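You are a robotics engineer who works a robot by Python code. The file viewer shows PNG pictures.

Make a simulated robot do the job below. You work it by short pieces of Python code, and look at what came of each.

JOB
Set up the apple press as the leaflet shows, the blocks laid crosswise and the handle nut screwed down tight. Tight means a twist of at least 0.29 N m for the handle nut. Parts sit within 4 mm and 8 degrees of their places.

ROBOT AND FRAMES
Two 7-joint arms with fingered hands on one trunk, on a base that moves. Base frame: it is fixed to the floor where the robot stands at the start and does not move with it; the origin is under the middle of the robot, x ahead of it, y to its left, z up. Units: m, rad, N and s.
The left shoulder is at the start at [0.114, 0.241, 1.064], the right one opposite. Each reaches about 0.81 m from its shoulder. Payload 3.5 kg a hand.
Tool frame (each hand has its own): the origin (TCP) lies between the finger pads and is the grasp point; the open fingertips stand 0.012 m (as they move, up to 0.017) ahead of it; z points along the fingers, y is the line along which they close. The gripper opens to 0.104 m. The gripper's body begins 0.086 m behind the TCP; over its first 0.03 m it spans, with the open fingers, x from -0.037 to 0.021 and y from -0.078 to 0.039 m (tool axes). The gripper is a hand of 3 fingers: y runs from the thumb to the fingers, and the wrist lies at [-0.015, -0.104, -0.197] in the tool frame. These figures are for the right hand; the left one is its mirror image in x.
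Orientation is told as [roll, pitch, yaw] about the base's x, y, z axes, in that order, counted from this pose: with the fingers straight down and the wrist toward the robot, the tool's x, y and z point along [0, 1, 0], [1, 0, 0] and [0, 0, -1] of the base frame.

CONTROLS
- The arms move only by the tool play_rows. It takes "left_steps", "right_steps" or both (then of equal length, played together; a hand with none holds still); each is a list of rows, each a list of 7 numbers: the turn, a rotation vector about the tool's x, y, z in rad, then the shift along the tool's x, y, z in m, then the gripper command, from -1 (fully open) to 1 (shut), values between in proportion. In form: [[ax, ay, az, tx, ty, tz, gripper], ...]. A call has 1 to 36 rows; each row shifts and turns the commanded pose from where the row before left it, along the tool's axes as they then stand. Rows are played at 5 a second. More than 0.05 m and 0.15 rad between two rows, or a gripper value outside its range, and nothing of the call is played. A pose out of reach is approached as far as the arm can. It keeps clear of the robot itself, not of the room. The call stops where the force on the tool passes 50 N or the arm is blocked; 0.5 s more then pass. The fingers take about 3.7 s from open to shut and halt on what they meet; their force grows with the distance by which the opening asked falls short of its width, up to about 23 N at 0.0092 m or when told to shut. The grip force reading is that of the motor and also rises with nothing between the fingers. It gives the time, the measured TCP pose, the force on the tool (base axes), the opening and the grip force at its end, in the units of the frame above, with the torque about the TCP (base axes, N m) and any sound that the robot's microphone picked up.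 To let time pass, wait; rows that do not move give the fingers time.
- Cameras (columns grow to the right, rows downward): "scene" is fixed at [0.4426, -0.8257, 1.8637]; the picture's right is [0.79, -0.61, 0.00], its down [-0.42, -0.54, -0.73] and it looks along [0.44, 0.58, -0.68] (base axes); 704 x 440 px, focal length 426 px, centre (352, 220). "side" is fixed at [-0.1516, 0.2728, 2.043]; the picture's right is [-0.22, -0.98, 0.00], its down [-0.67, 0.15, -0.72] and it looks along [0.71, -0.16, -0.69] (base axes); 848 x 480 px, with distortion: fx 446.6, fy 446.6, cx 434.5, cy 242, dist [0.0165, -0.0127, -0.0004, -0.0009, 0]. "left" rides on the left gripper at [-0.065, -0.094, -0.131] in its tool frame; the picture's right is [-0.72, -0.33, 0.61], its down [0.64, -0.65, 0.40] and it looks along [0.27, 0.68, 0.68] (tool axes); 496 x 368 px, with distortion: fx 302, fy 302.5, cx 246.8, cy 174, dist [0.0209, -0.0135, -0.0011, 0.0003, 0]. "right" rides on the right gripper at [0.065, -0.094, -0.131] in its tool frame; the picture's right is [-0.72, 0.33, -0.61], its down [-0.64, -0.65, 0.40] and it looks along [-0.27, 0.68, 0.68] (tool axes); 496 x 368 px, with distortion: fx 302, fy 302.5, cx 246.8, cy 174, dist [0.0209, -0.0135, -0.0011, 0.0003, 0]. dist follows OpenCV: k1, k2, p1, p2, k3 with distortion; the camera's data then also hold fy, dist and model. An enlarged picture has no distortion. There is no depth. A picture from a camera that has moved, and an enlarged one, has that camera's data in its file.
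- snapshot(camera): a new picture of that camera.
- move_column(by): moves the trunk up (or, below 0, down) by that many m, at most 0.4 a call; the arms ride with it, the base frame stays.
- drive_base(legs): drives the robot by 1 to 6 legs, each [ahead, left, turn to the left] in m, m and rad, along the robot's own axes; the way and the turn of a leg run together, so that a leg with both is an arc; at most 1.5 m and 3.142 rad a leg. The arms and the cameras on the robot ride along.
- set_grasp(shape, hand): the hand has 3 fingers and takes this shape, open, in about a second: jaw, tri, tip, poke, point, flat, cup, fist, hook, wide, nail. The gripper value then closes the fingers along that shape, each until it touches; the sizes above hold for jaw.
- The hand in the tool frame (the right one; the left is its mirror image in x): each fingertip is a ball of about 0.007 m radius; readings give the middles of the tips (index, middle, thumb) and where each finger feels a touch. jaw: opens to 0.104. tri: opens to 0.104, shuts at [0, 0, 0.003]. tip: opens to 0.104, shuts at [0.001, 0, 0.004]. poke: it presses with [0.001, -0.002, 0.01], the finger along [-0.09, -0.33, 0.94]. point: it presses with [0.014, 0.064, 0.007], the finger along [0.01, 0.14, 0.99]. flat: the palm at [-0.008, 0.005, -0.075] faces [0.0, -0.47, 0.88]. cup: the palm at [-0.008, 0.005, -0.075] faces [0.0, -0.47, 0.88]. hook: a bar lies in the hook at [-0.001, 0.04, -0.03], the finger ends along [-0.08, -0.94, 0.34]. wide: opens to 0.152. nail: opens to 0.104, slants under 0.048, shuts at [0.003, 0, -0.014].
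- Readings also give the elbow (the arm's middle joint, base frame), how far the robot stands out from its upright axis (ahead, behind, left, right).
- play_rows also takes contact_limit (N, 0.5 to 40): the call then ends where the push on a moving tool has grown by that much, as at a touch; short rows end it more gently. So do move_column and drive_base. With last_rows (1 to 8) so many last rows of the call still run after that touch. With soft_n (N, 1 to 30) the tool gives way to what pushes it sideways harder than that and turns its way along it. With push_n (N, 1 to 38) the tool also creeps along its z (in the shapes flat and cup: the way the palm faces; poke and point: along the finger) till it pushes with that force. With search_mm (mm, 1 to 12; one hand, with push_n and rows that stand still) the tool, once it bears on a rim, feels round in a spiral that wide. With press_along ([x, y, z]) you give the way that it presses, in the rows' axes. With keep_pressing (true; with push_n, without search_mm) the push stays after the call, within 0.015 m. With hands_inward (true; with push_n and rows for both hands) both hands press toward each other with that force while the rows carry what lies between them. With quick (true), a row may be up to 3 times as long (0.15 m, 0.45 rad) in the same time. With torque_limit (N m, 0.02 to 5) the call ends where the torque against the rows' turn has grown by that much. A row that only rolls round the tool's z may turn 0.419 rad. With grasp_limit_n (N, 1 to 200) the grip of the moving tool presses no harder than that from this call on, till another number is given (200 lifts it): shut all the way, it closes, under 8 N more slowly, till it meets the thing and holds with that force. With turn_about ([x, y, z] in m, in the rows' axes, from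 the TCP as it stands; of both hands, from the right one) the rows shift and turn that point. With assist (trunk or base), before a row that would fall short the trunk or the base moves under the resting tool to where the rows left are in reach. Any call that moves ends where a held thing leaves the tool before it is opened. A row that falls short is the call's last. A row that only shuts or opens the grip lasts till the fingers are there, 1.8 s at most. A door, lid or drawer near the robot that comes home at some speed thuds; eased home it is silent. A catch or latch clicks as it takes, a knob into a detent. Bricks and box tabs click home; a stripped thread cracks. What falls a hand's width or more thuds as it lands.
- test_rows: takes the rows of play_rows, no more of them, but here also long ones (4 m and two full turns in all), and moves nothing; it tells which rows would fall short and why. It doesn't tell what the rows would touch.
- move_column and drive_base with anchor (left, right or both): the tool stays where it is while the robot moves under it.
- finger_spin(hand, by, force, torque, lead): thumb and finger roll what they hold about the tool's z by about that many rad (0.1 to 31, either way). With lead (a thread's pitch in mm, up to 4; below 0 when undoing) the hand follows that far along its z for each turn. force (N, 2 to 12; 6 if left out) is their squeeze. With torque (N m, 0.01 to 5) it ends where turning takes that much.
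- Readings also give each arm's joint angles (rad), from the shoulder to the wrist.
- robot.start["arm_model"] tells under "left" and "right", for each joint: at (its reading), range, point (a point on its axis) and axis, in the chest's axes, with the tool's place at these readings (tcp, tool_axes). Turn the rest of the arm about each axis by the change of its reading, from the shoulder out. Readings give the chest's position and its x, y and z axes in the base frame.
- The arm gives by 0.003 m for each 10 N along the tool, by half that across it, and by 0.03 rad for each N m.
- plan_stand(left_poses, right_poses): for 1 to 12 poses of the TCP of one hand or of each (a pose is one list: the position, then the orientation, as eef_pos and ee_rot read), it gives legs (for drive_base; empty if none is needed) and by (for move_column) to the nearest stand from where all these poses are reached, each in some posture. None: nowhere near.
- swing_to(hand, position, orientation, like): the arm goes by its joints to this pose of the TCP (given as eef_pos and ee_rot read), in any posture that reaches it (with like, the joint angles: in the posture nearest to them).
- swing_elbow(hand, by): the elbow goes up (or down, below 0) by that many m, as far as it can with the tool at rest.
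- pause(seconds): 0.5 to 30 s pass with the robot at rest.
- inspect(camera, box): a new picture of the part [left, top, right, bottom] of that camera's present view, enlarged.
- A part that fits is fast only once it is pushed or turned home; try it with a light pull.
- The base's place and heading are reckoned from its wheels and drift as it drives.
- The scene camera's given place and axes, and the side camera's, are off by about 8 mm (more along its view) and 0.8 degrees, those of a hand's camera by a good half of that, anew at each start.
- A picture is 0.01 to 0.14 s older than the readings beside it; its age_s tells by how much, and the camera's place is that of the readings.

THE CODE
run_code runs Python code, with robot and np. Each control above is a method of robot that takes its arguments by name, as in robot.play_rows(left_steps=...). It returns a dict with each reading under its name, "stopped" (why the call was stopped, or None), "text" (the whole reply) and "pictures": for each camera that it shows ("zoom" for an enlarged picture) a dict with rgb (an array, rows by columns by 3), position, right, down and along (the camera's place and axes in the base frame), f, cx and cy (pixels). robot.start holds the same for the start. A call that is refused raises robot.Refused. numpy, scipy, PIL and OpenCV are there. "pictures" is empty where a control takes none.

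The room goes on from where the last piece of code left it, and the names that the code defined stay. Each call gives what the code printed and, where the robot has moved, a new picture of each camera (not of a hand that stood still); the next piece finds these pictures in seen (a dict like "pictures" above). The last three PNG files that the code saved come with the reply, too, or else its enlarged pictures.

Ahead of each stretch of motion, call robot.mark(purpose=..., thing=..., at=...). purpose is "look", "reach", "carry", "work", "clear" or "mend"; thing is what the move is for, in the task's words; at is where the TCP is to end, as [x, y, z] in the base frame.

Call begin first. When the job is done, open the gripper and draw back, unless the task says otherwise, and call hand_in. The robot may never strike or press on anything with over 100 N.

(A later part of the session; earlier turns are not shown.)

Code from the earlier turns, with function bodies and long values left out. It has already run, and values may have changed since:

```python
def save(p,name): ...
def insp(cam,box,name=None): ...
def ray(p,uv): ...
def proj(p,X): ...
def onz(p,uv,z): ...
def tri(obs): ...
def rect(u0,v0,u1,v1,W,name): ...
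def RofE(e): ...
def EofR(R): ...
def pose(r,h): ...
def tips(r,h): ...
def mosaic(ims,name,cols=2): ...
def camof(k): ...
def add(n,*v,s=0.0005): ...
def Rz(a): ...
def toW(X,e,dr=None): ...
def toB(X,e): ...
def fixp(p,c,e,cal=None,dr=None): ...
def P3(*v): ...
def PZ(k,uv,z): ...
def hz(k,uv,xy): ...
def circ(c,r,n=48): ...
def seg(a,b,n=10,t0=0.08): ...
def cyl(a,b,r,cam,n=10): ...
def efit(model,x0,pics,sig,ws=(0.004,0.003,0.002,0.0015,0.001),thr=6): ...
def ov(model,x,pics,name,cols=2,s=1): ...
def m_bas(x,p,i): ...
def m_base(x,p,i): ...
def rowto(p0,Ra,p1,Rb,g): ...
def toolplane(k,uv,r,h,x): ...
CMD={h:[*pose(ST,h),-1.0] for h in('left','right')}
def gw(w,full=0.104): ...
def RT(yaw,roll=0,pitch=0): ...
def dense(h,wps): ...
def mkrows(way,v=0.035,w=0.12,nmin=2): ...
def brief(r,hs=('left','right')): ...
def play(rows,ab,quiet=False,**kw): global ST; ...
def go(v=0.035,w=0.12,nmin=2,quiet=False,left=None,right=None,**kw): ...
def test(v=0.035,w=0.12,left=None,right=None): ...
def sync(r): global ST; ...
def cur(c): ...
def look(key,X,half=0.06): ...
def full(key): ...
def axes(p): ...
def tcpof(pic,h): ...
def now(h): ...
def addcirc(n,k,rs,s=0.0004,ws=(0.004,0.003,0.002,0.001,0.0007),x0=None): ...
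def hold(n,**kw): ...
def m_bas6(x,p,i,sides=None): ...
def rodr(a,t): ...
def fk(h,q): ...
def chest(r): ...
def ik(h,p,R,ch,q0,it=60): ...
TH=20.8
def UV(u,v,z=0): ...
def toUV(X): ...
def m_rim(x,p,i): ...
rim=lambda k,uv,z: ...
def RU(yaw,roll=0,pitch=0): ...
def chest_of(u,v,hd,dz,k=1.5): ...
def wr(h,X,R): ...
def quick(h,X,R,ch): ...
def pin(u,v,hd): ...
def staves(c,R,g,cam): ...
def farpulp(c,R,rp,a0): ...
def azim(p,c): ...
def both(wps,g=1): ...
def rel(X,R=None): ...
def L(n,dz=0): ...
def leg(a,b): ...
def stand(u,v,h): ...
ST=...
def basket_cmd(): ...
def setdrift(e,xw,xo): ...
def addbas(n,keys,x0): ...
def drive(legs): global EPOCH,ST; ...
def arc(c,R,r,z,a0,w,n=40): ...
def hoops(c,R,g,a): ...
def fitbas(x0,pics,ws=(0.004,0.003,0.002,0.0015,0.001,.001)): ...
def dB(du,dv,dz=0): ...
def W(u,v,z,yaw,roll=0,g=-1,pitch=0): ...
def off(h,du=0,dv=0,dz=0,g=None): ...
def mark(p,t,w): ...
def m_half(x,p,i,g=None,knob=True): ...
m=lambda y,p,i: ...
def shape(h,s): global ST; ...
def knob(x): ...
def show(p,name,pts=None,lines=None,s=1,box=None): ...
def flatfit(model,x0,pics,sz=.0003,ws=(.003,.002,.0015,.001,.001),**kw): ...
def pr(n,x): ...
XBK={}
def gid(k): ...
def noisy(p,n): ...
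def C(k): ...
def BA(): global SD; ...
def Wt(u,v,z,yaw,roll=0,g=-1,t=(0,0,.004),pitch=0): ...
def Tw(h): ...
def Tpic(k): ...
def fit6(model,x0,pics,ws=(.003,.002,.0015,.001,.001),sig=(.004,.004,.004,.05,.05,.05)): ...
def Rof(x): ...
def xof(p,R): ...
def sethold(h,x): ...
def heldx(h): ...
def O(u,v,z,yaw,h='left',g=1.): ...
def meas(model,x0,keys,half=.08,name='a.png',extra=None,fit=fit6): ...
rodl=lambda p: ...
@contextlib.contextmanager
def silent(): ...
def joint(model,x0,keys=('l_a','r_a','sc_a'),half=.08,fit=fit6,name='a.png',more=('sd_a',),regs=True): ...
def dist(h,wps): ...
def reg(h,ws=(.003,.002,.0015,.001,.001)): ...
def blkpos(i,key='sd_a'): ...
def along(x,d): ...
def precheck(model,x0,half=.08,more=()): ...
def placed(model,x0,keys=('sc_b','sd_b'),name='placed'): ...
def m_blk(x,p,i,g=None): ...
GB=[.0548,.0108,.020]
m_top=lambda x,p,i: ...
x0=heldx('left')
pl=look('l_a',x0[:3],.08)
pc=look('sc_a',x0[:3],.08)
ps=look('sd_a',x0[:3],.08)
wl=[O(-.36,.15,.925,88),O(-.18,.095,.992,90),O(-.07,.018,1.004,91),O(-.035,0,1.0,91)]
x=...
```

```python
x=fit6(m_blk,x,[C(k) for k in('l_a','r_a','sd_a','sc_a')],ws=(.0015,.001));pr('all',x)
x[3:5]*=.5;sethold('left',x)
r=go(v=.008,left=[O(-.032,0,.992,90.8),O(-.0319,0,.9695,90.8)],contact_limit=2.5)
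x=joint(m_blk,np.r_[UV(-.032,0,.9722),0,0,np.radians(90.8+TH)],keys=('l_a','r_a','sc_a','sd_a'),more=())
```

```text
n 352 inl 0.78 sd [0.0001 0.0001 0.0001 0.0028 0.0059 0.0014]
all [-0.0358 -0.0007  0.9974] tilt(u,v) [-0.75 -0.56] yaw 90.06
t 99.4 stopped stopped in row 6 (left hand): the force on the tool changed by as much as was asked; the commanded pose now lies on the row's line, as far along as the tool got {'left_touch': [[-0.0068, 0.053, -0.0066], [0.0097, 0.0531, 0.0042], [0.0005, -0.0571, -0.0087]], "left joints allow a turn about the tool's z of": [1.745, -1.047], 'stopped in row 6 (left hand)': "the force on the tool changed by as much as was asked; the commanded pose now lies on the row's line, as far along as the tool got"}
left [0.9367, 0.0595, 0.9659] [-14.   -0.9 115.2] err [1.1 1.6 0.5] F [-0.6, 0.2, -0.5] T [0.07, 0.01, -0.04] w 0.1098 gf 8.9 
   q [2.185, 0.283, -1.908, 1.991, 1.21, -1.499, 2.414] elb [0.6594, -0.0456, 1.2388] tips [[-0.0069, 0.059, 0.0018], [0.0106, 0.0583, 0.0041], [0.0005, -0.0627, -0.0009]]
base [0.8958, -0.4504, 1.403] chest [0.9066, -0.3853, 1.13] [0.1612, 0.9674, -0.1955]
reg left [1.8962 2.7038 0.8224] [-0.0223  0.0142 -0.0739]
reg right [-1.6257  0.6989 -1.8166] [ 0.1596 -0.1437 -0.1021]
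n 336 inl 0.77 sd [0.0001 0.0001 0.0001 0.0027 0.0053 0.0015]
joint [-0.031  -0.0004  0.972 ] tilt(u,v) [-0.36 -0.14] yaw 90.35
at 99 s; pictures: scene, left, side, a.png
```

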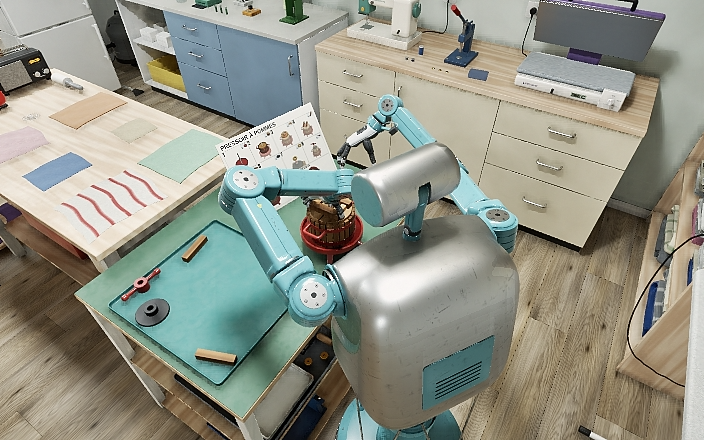

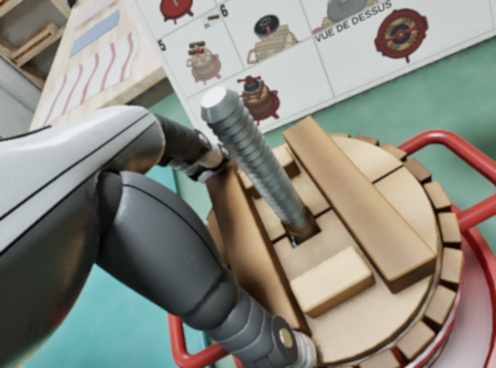

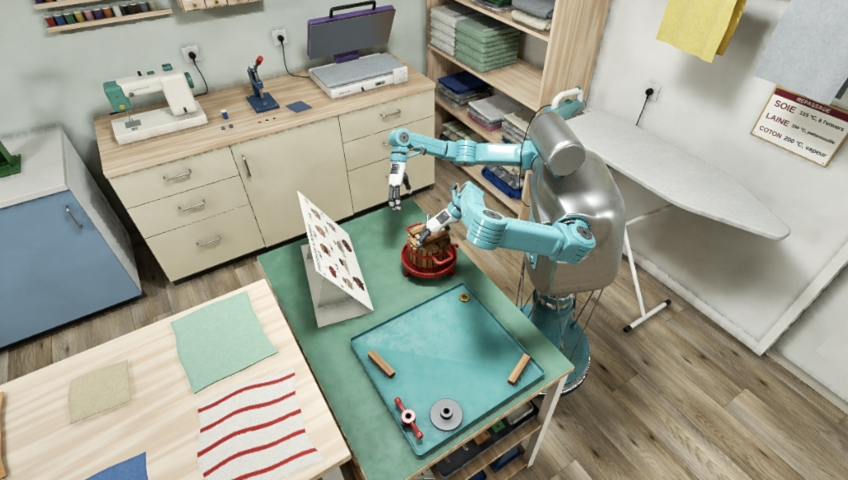

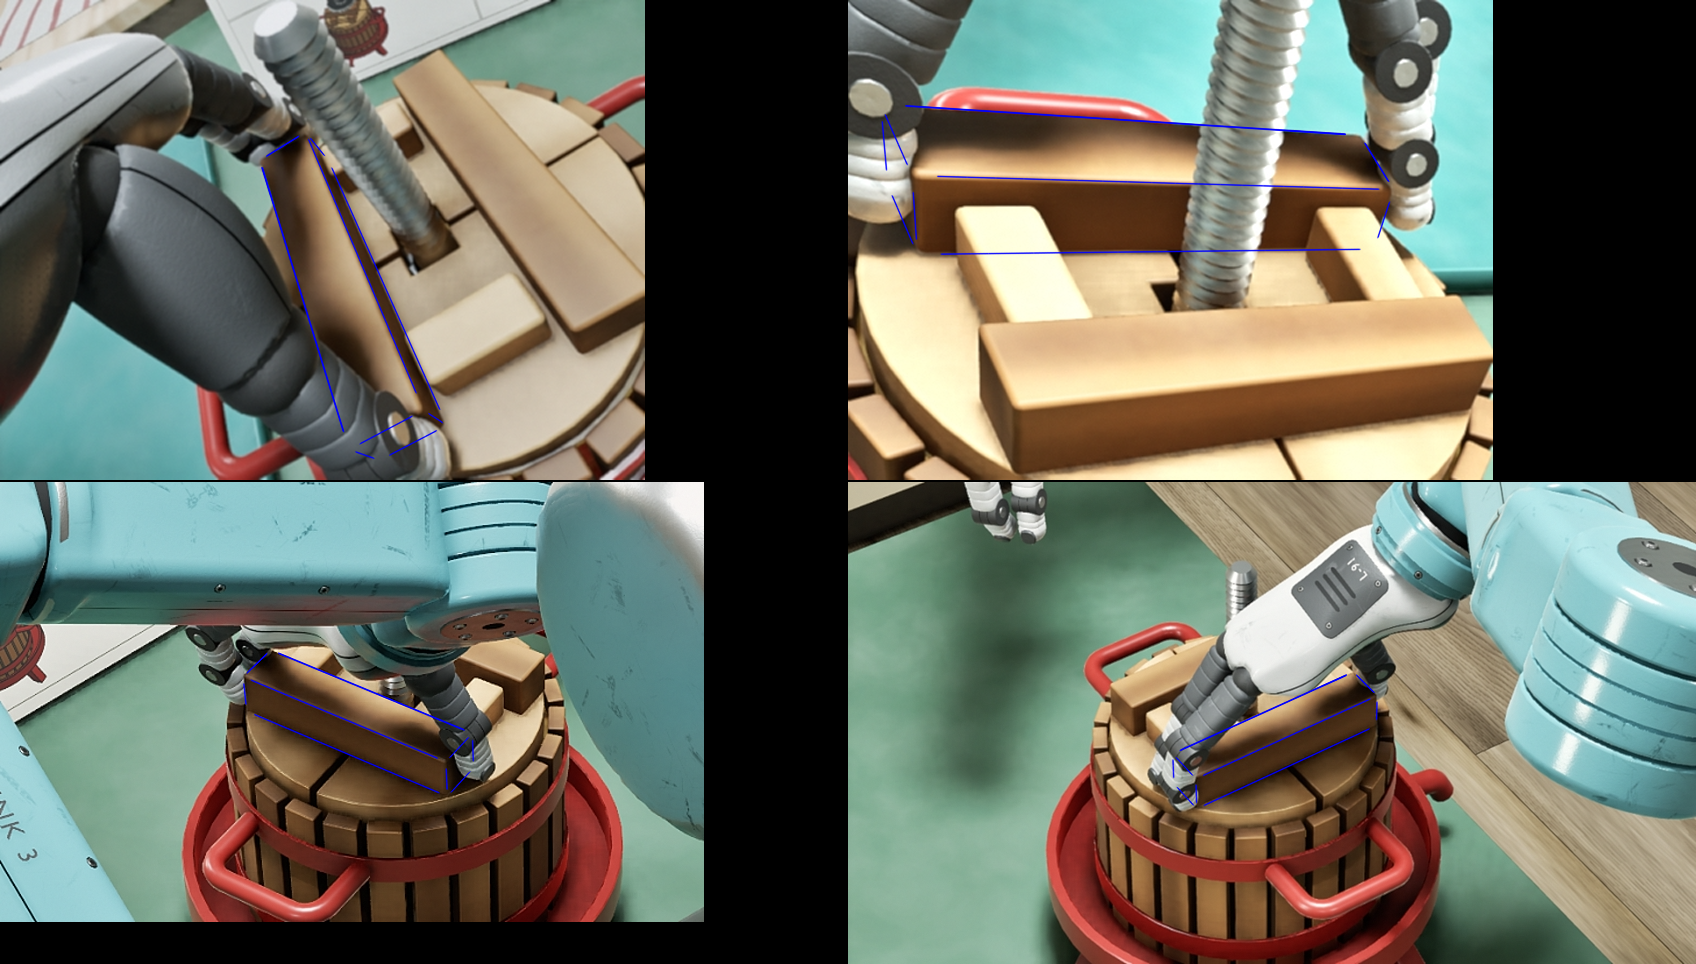

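```python
ww=lambda w:gw(w,.152)
x=blkpos(4);g4=along(x,-.032);y4=np.degrees(x[5])-TH+90
mark('clear','block',off('left',-.02,0,.04));hold(1,left=ww(.126),quiet=True)
wl=[off('left',-.005,0,.026),W(-.09,.035,1.003,92,-13,ww(.11)),W(-.22,.2,.95,96,-12,ww(.07)),Wt(g4[0]+.008,g4[1]-.015,.872,y4,-12,ww(.046)),Wt(g4[0],g4[1],.845,y4,-12,ww(.044))]
print(dist('left',wl))
if test(left=wl):
    mark('reach','block',Wt(g4[0],g4[1],.816,y4,-12));r=go(left=wl)
    x3=placed(m_blk,np.r_[UV(-.031,0,.972),0,0,np.radians(90.5+TH)])
    xs,xl=precheck(m_top,XBK[4],more=('sc_b','sd_b'))
```

```text
n 102 inl 1.0 sd [0.0002 0.0001 0.0003 0.0015]
b4 [-0.2862  0.3598  0.8238] tilt(u,v) [0. 0.] yaw 10.71
[0.365 0.358 0.343 0.331 0.326 0.328 0.336 0.347 0.361 0.377 0.394 0.414 0.436 0.459 0.482 0.495 0.5  ]
17 rows: every row is in reach
left fingertips at the last pose, as now bent (base frame): [[0.494, 0.324, 0.851], [0.48, 0.316, 0.846], [0.568, 0.206, 0.852]]
t 104.7 stopped None {"left joints allow a turn about the tool's z of": [0.349, -1.047]}
left [0.5277, 0.264, 0.8451] [-11.8   0.3 124.3] err [-1.6 -2.5 -3.8] F [0.0, -1.1, -0.4] T [-0.03, 0.0, 0.02] w 0.044 gf 0.0 
   q [1.908, 0.99, -2.128, 1.281, 1.138, -0.75, 1.447] elb [0.4671, -0.1033, 1.1384] tips [[-0.0056, 0.0293, 0.0041], [0.0114, 0.0288, 0.0037], [-0.0005, -0.03, 0.0026]]
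base [0.8958, -0.4504, 1.403] chest [0.9065, -0.3853, 1.1301] [0.1612, 0.9674, -0.1954]
n 197 inl 0.84 sd [0.0002 0.0001 0.0002 0.0018]
placed [-0.0317 -0.0004  0.9729] tilt(u,v) [0. 0.] yaw 90.18
n 38 inl 0.95 sd [0.0002 0.0001 0.0003 0.0023]
n 51 inl 0.98 sd [0.0001 0.0002 0.0004 0.0026]
side [-0.2864  0.3596  0.8238] tilt(u,v) [0. 0.] yaw 10.9
left [-0.2873  0.3591  0.8234] tilt(u,v) [0. 0.] yaw 10.96
tcp read [-0.322   0.3524  0.8457] cmd [-0.3184  0.3537  0.8489] obj in tool [-0.03    0.0001  0.0291]
at 105 s; pictures: scene, left, side, a.png
```

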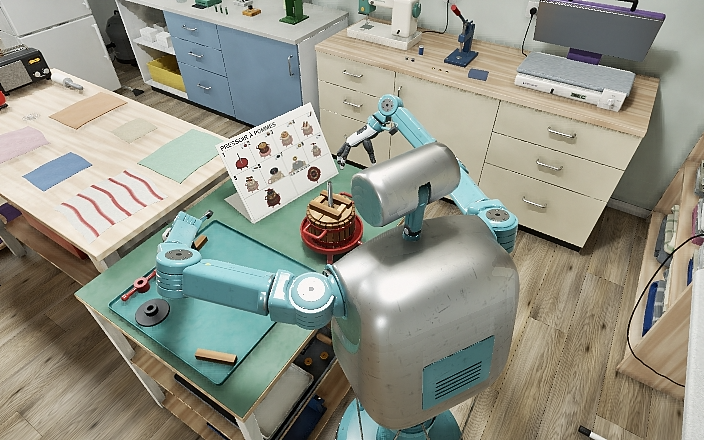

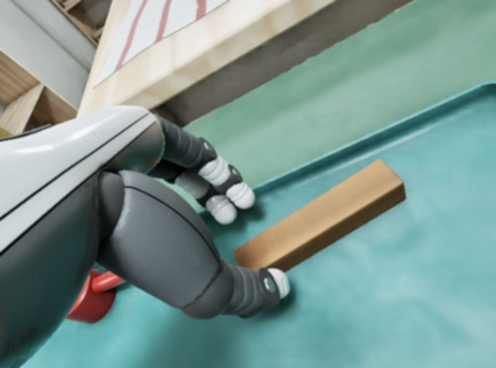

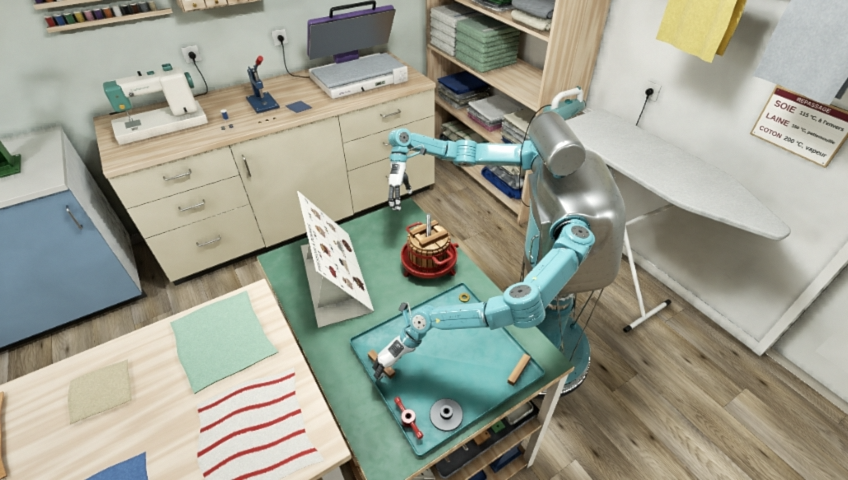

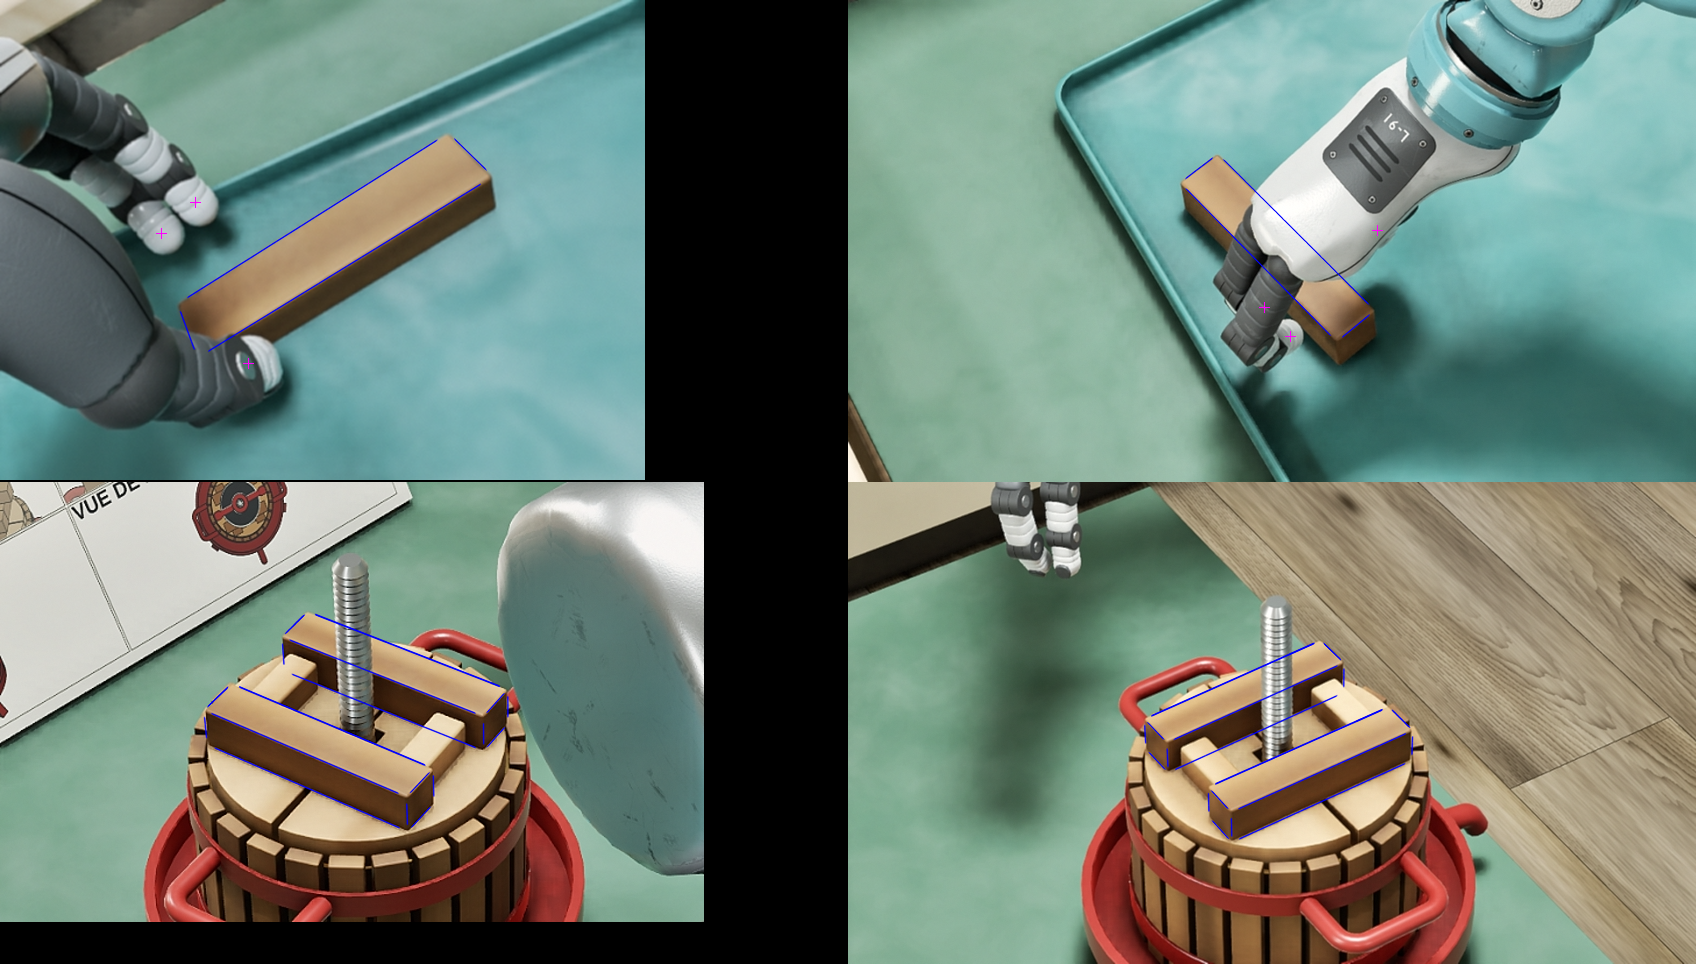

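```python
GB[2]=.0216
def resync(h,f=.8): CMD[h][0]=CMD[h][0]+f*((now(h)[0]+np.array(ST[h+'_eef_pos']))/2-CMD[h][0])
resync('left')
r=go(v=.012,left=[off('left',.003,.0005,-.009,ww(.040)),off('left',.003,.0005,-.0252,ww(.034))],quiet=True)
r=hold(1,left=1.0,grasp_limit_n=10)
xs,xl=precheck(m_top,XBK[4]);sethold('left',xs)
wl=[off('left',.002,-.004,.025),O(-.235,.24,.925,7),O(-.165,.085,1.0,3),O(-.095,-.022,1.011,0),O(-.04,-.033,1.01,0),O(0,-.032,1.006,0)]
print(dist('left',wl));test(left=wl)
```

```text
t 107.6 stopped None {'left_mean force': [0.1, 0.15, 0.46], 'left_touch': [[-0.0057, 0.011, 0.0035], [0.0111, 0.0095, 0.0045], [0.0, -0.0118, 0.0029]], 'right_mean force': [0.0, -0.15, 0.03], "left joints allow a turn about the tool's z of": [0.349, -1.047]}
left [0.5308, 0.2656, 0.8227] [-11.9   0.2 124.3] err [ 0.7 -0.5  1.8] F [0.3, 0.6, 1.8] T [0.02, 0.04, -0.02] w 0.0174 gf 10.1 
   q [1.841, 0.96, -2.121, 1.243, 1.105, -0.709, 1.491] elb [0.4733, -0.0971, 1.1273] tips [[-0.0056, 0.0155, 0.0041], [0.0121, 0.0151, 0.0045], [-0.0004, -0.0174, 0.0034]]
base [0.8958, -0.4504, 1.403] chest [0.9066, -0.3854, 1.1301] [0.1611, 0.9674, -0.1953]
n 38 inl 0.95 sd [0.0002 0.0001 0.0003 0.0025]
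n 43 inl 0.98 sd [0.0002 0.0004 0.0005 0.0032]
side [-0.2864  0.3597  0.8238] tilt(u,v) [0. 0.] yaw 12.51
left [-0.287   0.3586  0.826 ] tilt(u,v) [0. 0.] yaw 12.61
tcp read [-0.3178  0.3528  0.8232] cmd [-0.3178  0.353   0.8209] obj in tool [-0.0312 -0.      0.0037]
[0.501 0.49  0.465 0.439 0.413 0.389 0.367 0.346 0.327 0.31  0.295 0.282 0.271 0.267 0.275 0.3   0.329 0.349 0.358]
19 rows: every row is in reach
left fingertips at the last pose, as now bent (base frame): [[0.948, 0.045, 1.003], [0.932, 0.038, 0.999], [0.955, 0.013, 1.003]]
at 108 s; pictures: scene, left, side, a.png
```

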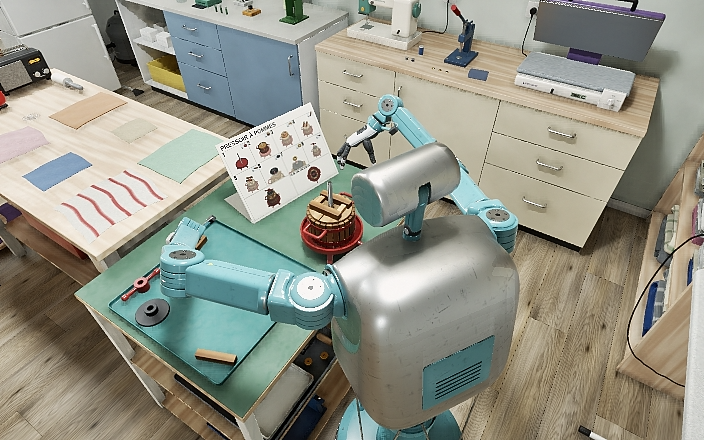

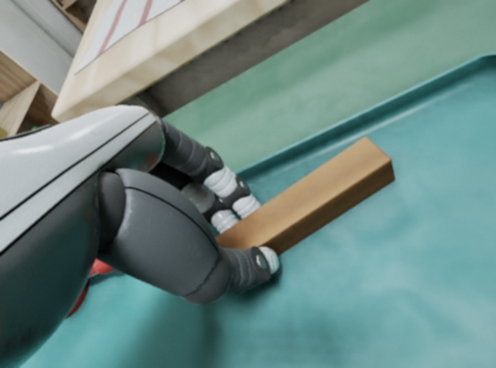

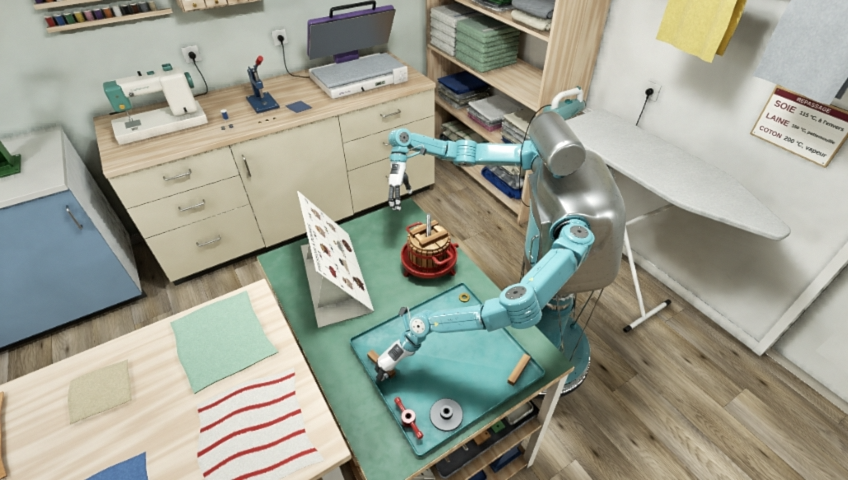

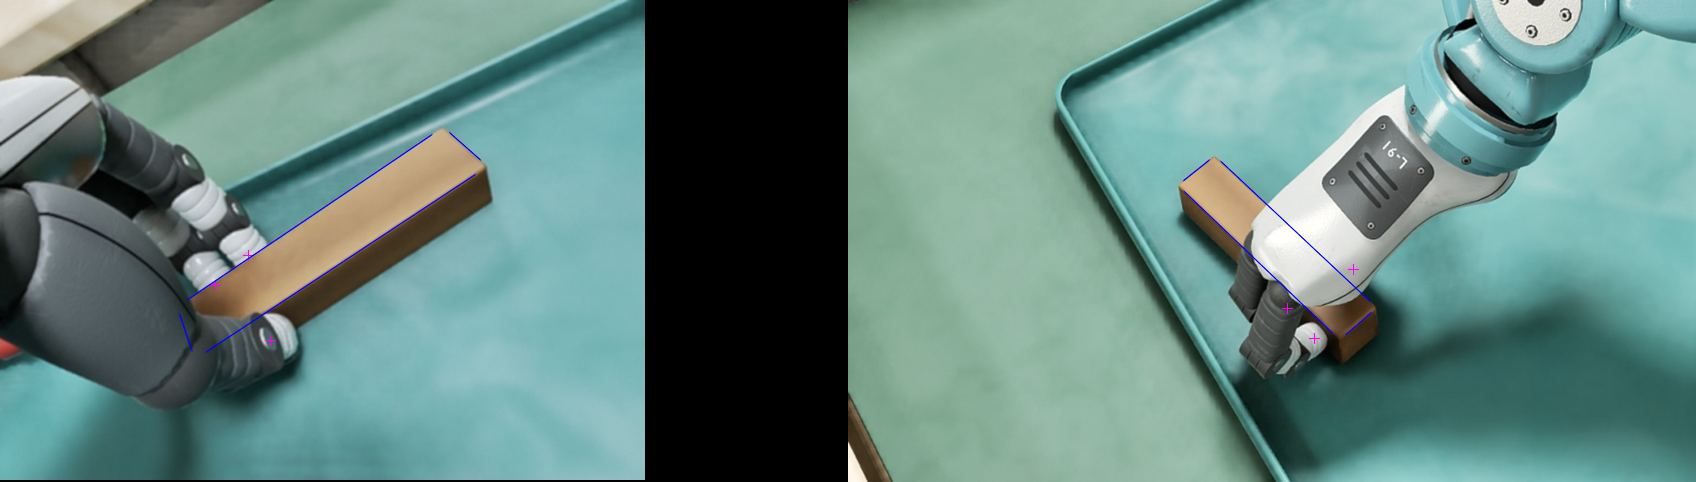

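```python
mark('carry','block',O(0,-.031,.9945,0));r=go(left=wl)
x=joint(m_blk,heldx('left'),keys=('l_a','r_a','sd_a','sc_a'),more=());pr('cmd',heldx('left'))
```

```text
t 111.8 stopped None {'left_touch': [[-0.0062, 0.0098, 0.0036], [0.0107, 0.0105, 0.0039], [-0.0002, -0.012, 0.0028]], "left joints allow a turn about the tool's z of": [1.571, -1.745]}
left [0.9494, 0.028, 1.0051] [-11.9   0.1 112.1] err [3.5 0.1 2. ] F [-0.3, 0.3, -0.4] T [0.03, -0.01, -0.04] w 0.0168 gf 10.2 
   q [2.274, 0.258, -1.826, 2.005, 1.353, -1.541, 2.347] elb [0.6687, -0.0569, 1.2656] tips [[-0.0056, 0.0155, 0.0041], [0.0121, 0.0151, 0.0045], [-0.0004, -0.0174, 0.0034]]
base [0.8958, -0.4504, 1.403] chest [0.9065, -0.385, 1.1295] [0.1611, 0.9673, -0.1961]
reg left [-0.1346  2.0211 -1.4178] [-0.1587  0.2403  0.0144]
reg right [-1.148   0.6082 -1.1311] [ 0.0619  0.0023 -0.0516]
n 299 inl 0.83 sd [0.0001 0.0001 0.0001 0.005  0.0027 0.0013]
joint [ 0.0018 -0.0311  1.0058] tilt(u,v) [0.14 1.76] yaw -0.08
cmd [ 0.    -0.032  1.006] tilt(u,v) [0. 0.] yaw -0.0
at 112 s; pictures: scene, left, side, a.png
```

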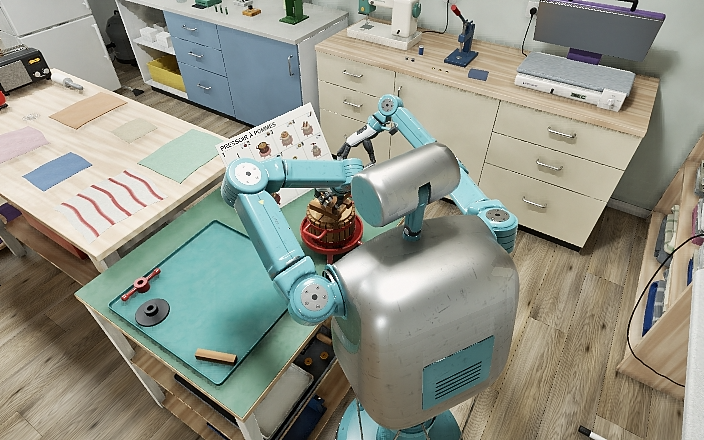

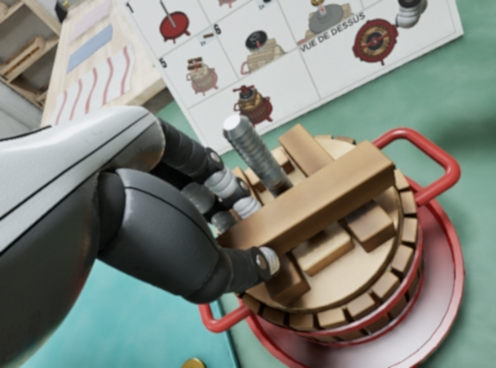

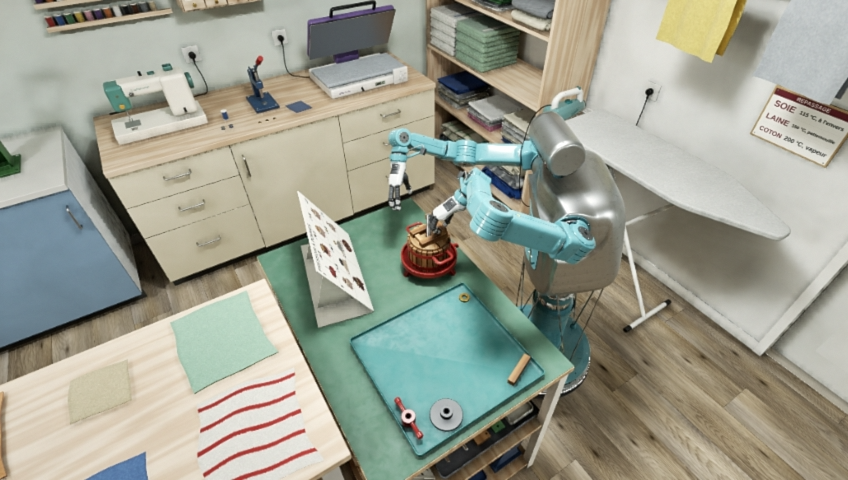

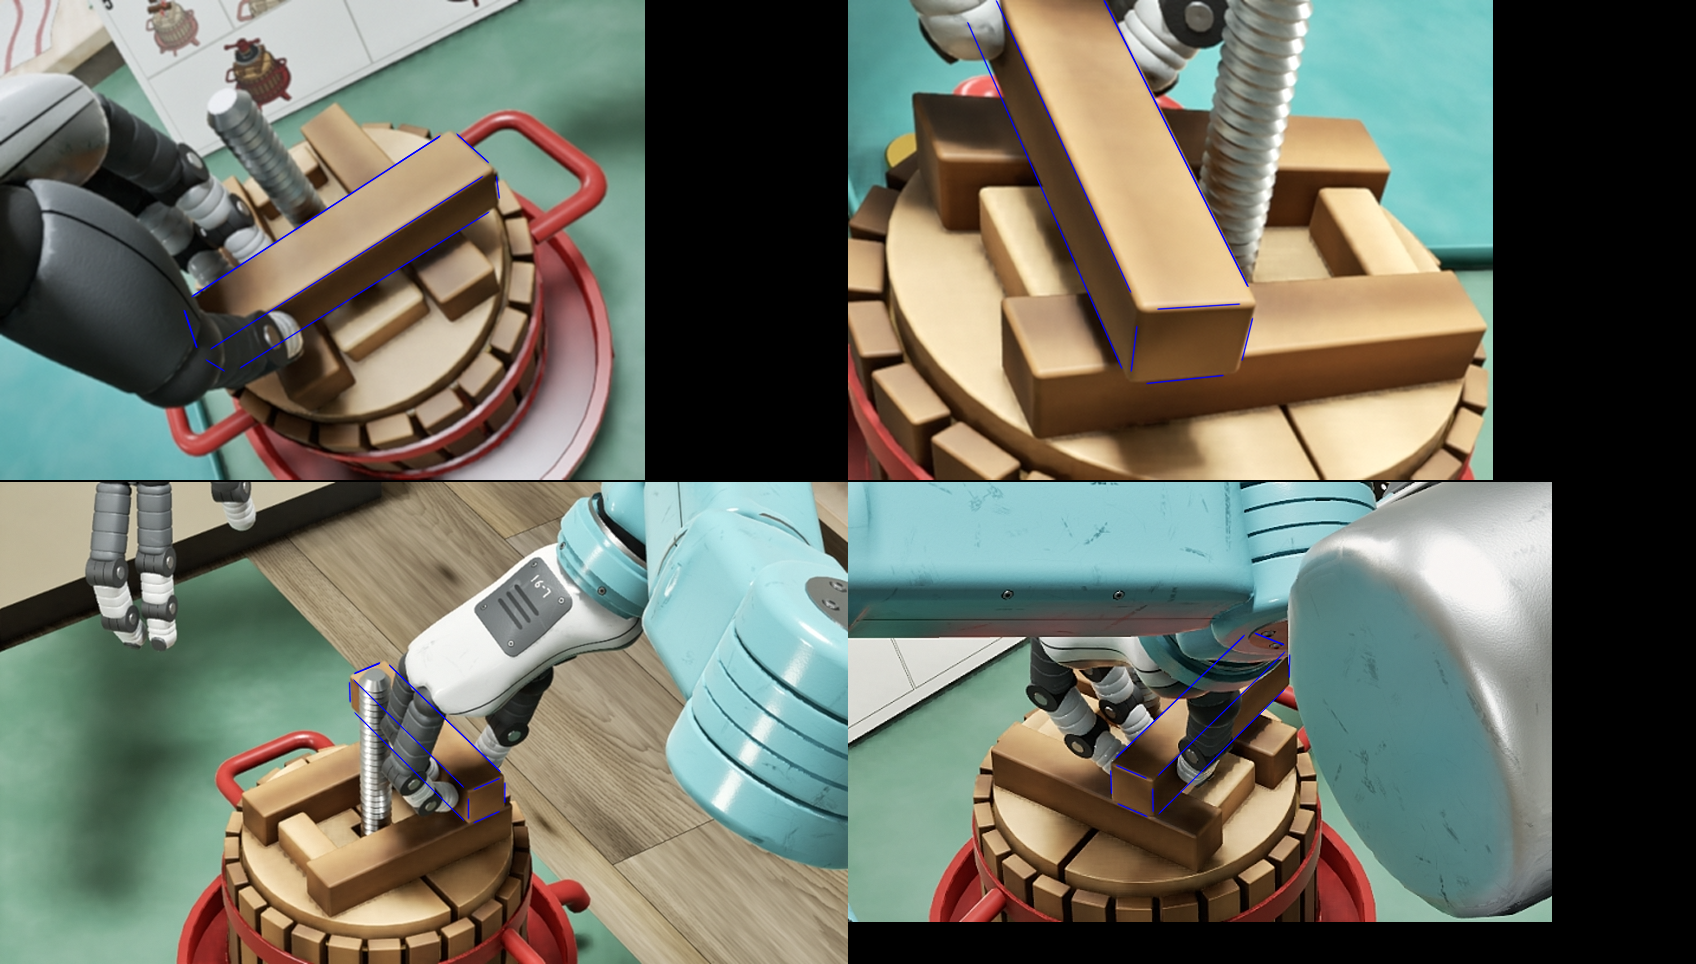

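```python
x[3:5]*=.8;sethold('left',x)
r=go(v=.006,left=[O(0,-.0312,1.001,0.3),O(0,-.0312,.9915,0.3)],contact_limit=2.5)
x=joint(m_blk,np.r_[UV(0,-.031,.9945),0,0,np.radians(.3+TH)],keys=('l_a','r_a','sc_a','sd_a'),more=())
```

```text
t 113.6 stopped stopped in row 5 (left hand): the force on the tool changed by as much as was asked; the commanded pose now lies on the row's line, as far along as the tool got {'left_touch': [[-0.0059, 0.0094, 0.0051], [0.0113, 0.0107, 0.0038], [-0.0003, -0.0119, 0.0037]], "left joints allow a turn about the tool's z of": [1.571, -1.745], 'stopped in row 5 (left hand)': "the force on the tool changed by as much as was asked; the commanded pose now lies on the row's line, as far along as the tool got"}
left [0.9457, 0.0273, 0.9921] [-13.1   0.2 112. ] err [1.2 0.4 4.2] F [1.0, 0.4, 0.7] T [0.01, 0.02, 0.0] w 0.0169 gf 9.1 
   q [2.25, 0.272, -1.841, 2.044, 1.306, -1.525, 2.395] elb [0.6612, -0.0549, 1.2568] tips [[-0.0056, 0.0155, 0.0041], [0.0109, 0.0147, 0.0036], [-0.0004, -0.0174, 0.0034]]
base [0.8958, -0.4504, 1.403] chest [0.9066, -0.3851, 1.1295] [0.1612, 0.9673, -0.196]
reg left [ 0.0501  1.2847 -1.6661] [0.0195 0.1262 0.008 ]
reg right [-1.3362  0.7022 -1.2352] [ 0.1078 -0.011  -0.0844]
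n 297 inl 0.82 sd [0.0001 0.0001 0.0001 0.005  0.0027 0.0013]
joint [-0.0007 -0.0318  0.9945] tilt(u,v) [0.71 0.25] yaw -0.12
at 114 s; pictures: scene, left, side, a.png
```

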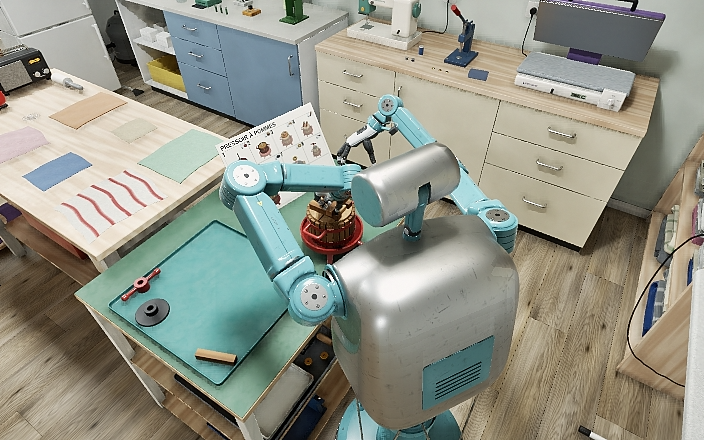

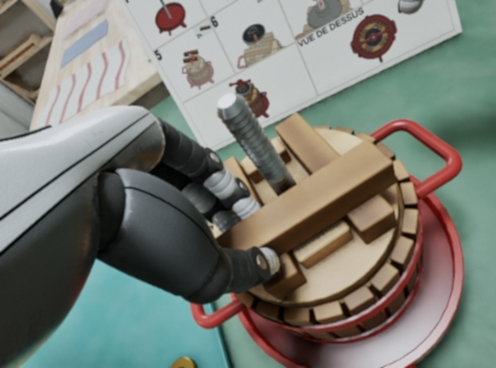

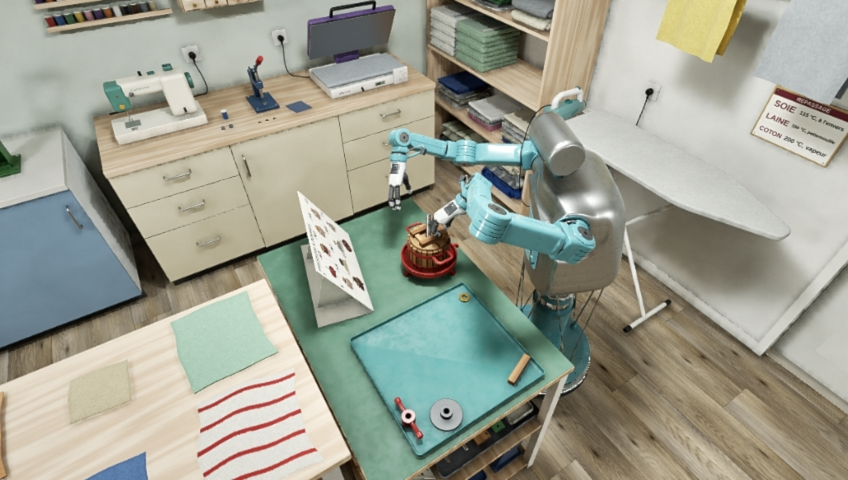

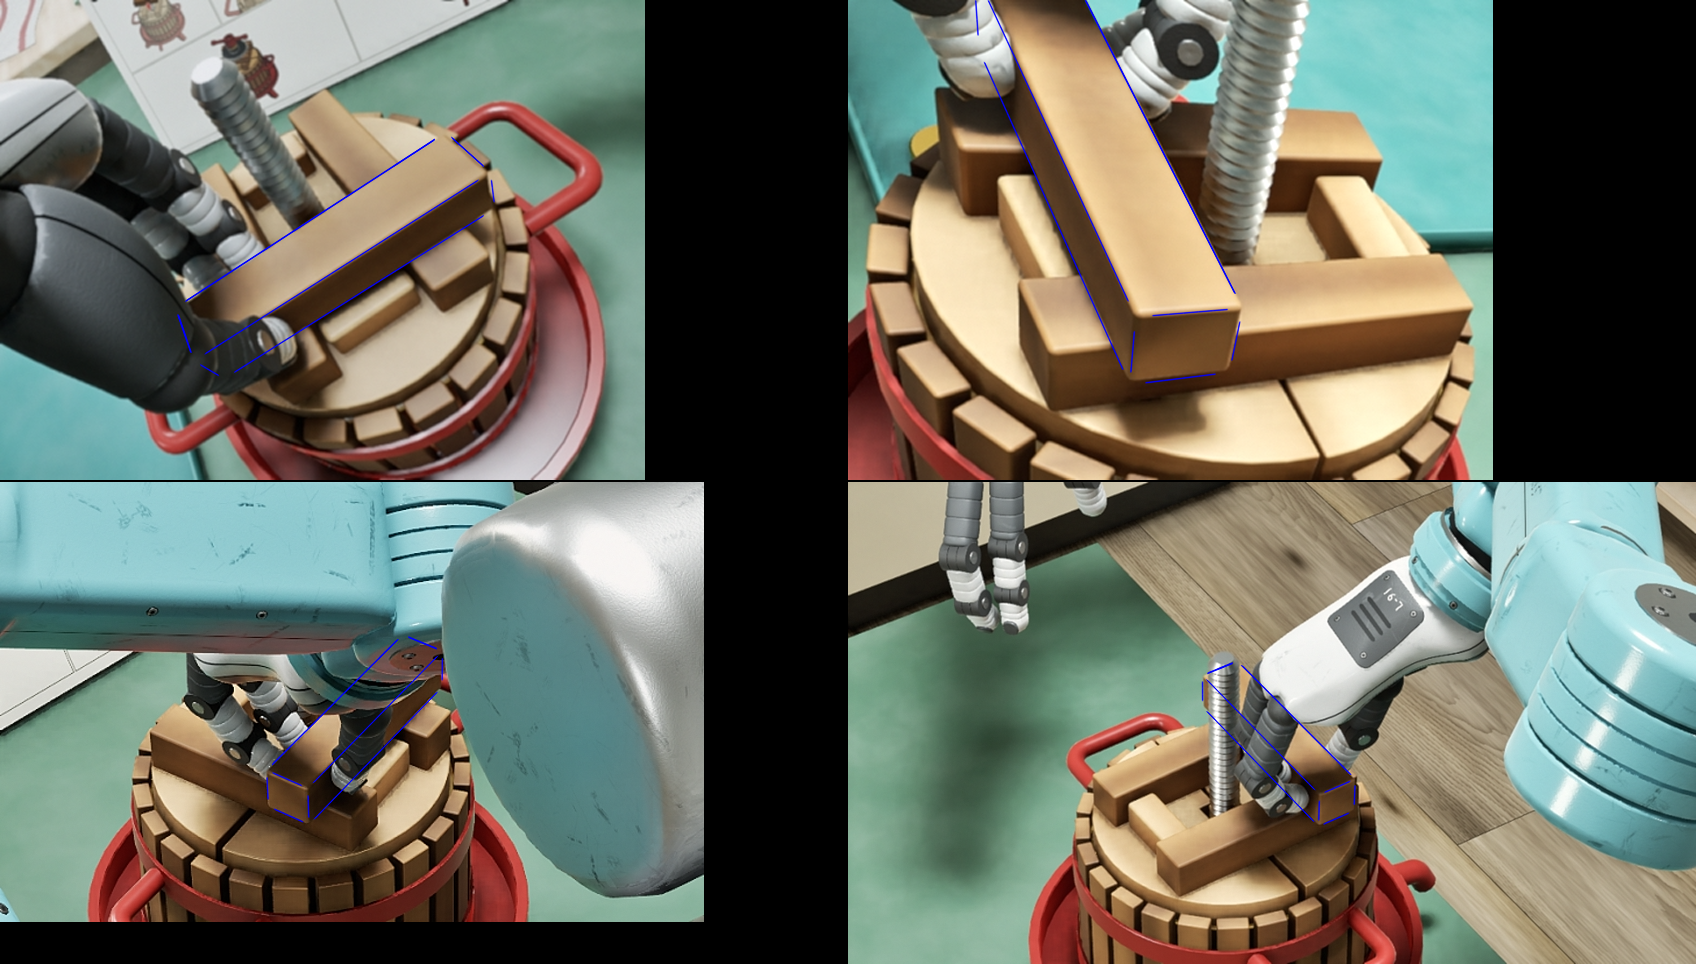

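```python
x=blkpos(2);g2=along(x,.032);y2=np.degrees(x[5])-TH-90
mark('clear','block',off('left',-.02,0,.04));hold(1,left=ww(.034),quiet=True)
wl=[off('left',-.004,0,.024),W(-.10,.0,1.022,80,-13,ww(.036)),W(-.22,.07,.985,58,-12,ww(.04)),W(-.40,.075,.92,36,-12,ww(.042)),Wt(g2[0]+.018,g2[1]+.005,.87,y2+2,-12,ww(.042)),Wt(g2[0],g2[1],.845,y2,-12,ww(.042))]
print(dist('left',wl))
if test(left=wl):
    mark('reach','block',Wt(g2[0],g2[1],.816,y2,-12));r=go(left=wl)
    x4=placed(m_blk,np.r_[UV(0,-.031,.9945),0,0,np.radians(TH)])
    xs,xl=precheck(m_top,XBK[2],more=('sc_b','sd_b'))
```

```text
n 100 inl 0.98 sd [0.0002 0.0001 0.0003 0.0016]
b2 [-0.5352  0.0132  0.8238] tilt(u,v) [0. 0.] yaw 111.55
[0.354 0.344 0.319 0.299 0.285 0.278 0.277 0.281 0.286 0.289 0.294 0.3   0.31  0.322 0.336 0.35  0.366 0.383 0.393 0.397]
20 rows: every row is in reach
left fingertips at the last pose, as now bent (base frame): [[0.467, -0.099, 0.844], [0.455, -0.087, 0.841], [0.428, -0.13, 0.844]]
t 119.2 stopped None {"left joints allow a turn about the tool's z of": [2.443, -3.316]}
left [0.4456, -0.1117, 0.8465] [-12.4  -0.5  45.7] err [ 2.  -2.6 -2.4] F [0.9, 0.6, 0.1] T [0.03, 0.02, -0.03] w 0.0406 gf 0.0 
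   q [2.248, 2.218, -2.032, 1.845, 1.927, -1.347, -0.918] elb [0.3956, -0.4184, 1.0385] tips [[-0.0057, 0.0279, 0.0043], [0.0115, 0.0276, 0.0046], [0.0005, -0.0294, 0.0028]]
base [0.8958, -0.4504, 1.403] chest [0.9073, -0.3846, 1.1296] [0.1611, 0.9672, -0.1964]
n 192 inl 0.86 sd [0.0001 0.0001 0.0001 0.0015]
placed [-0.0011 -0.0318  0.9942] tilt(u,v) [0. 0.] yaw -0.19
n 35 inl 0.94 sd [0.0002 0.0002 0.0003 0.0029]
n 47 inl 0.98 sd [0.0003 0.0002 0.0005 0.0026]
side [-0.5352  0.0133  0.8238] tilt(u,v) [0. 0.] yaw 111.33
left [-0.5351  0.0128  0.8232] tilt(u,v) [0. 0.] yaw 111.63
tcp read [-0.5472  0.0415  0.8468] cmd [-0.5472  0.0437  0.8489] obj in tool [-0.0254  0.0002  0.0298]
at 119 s; pictures: scene, left, side, a.png
```

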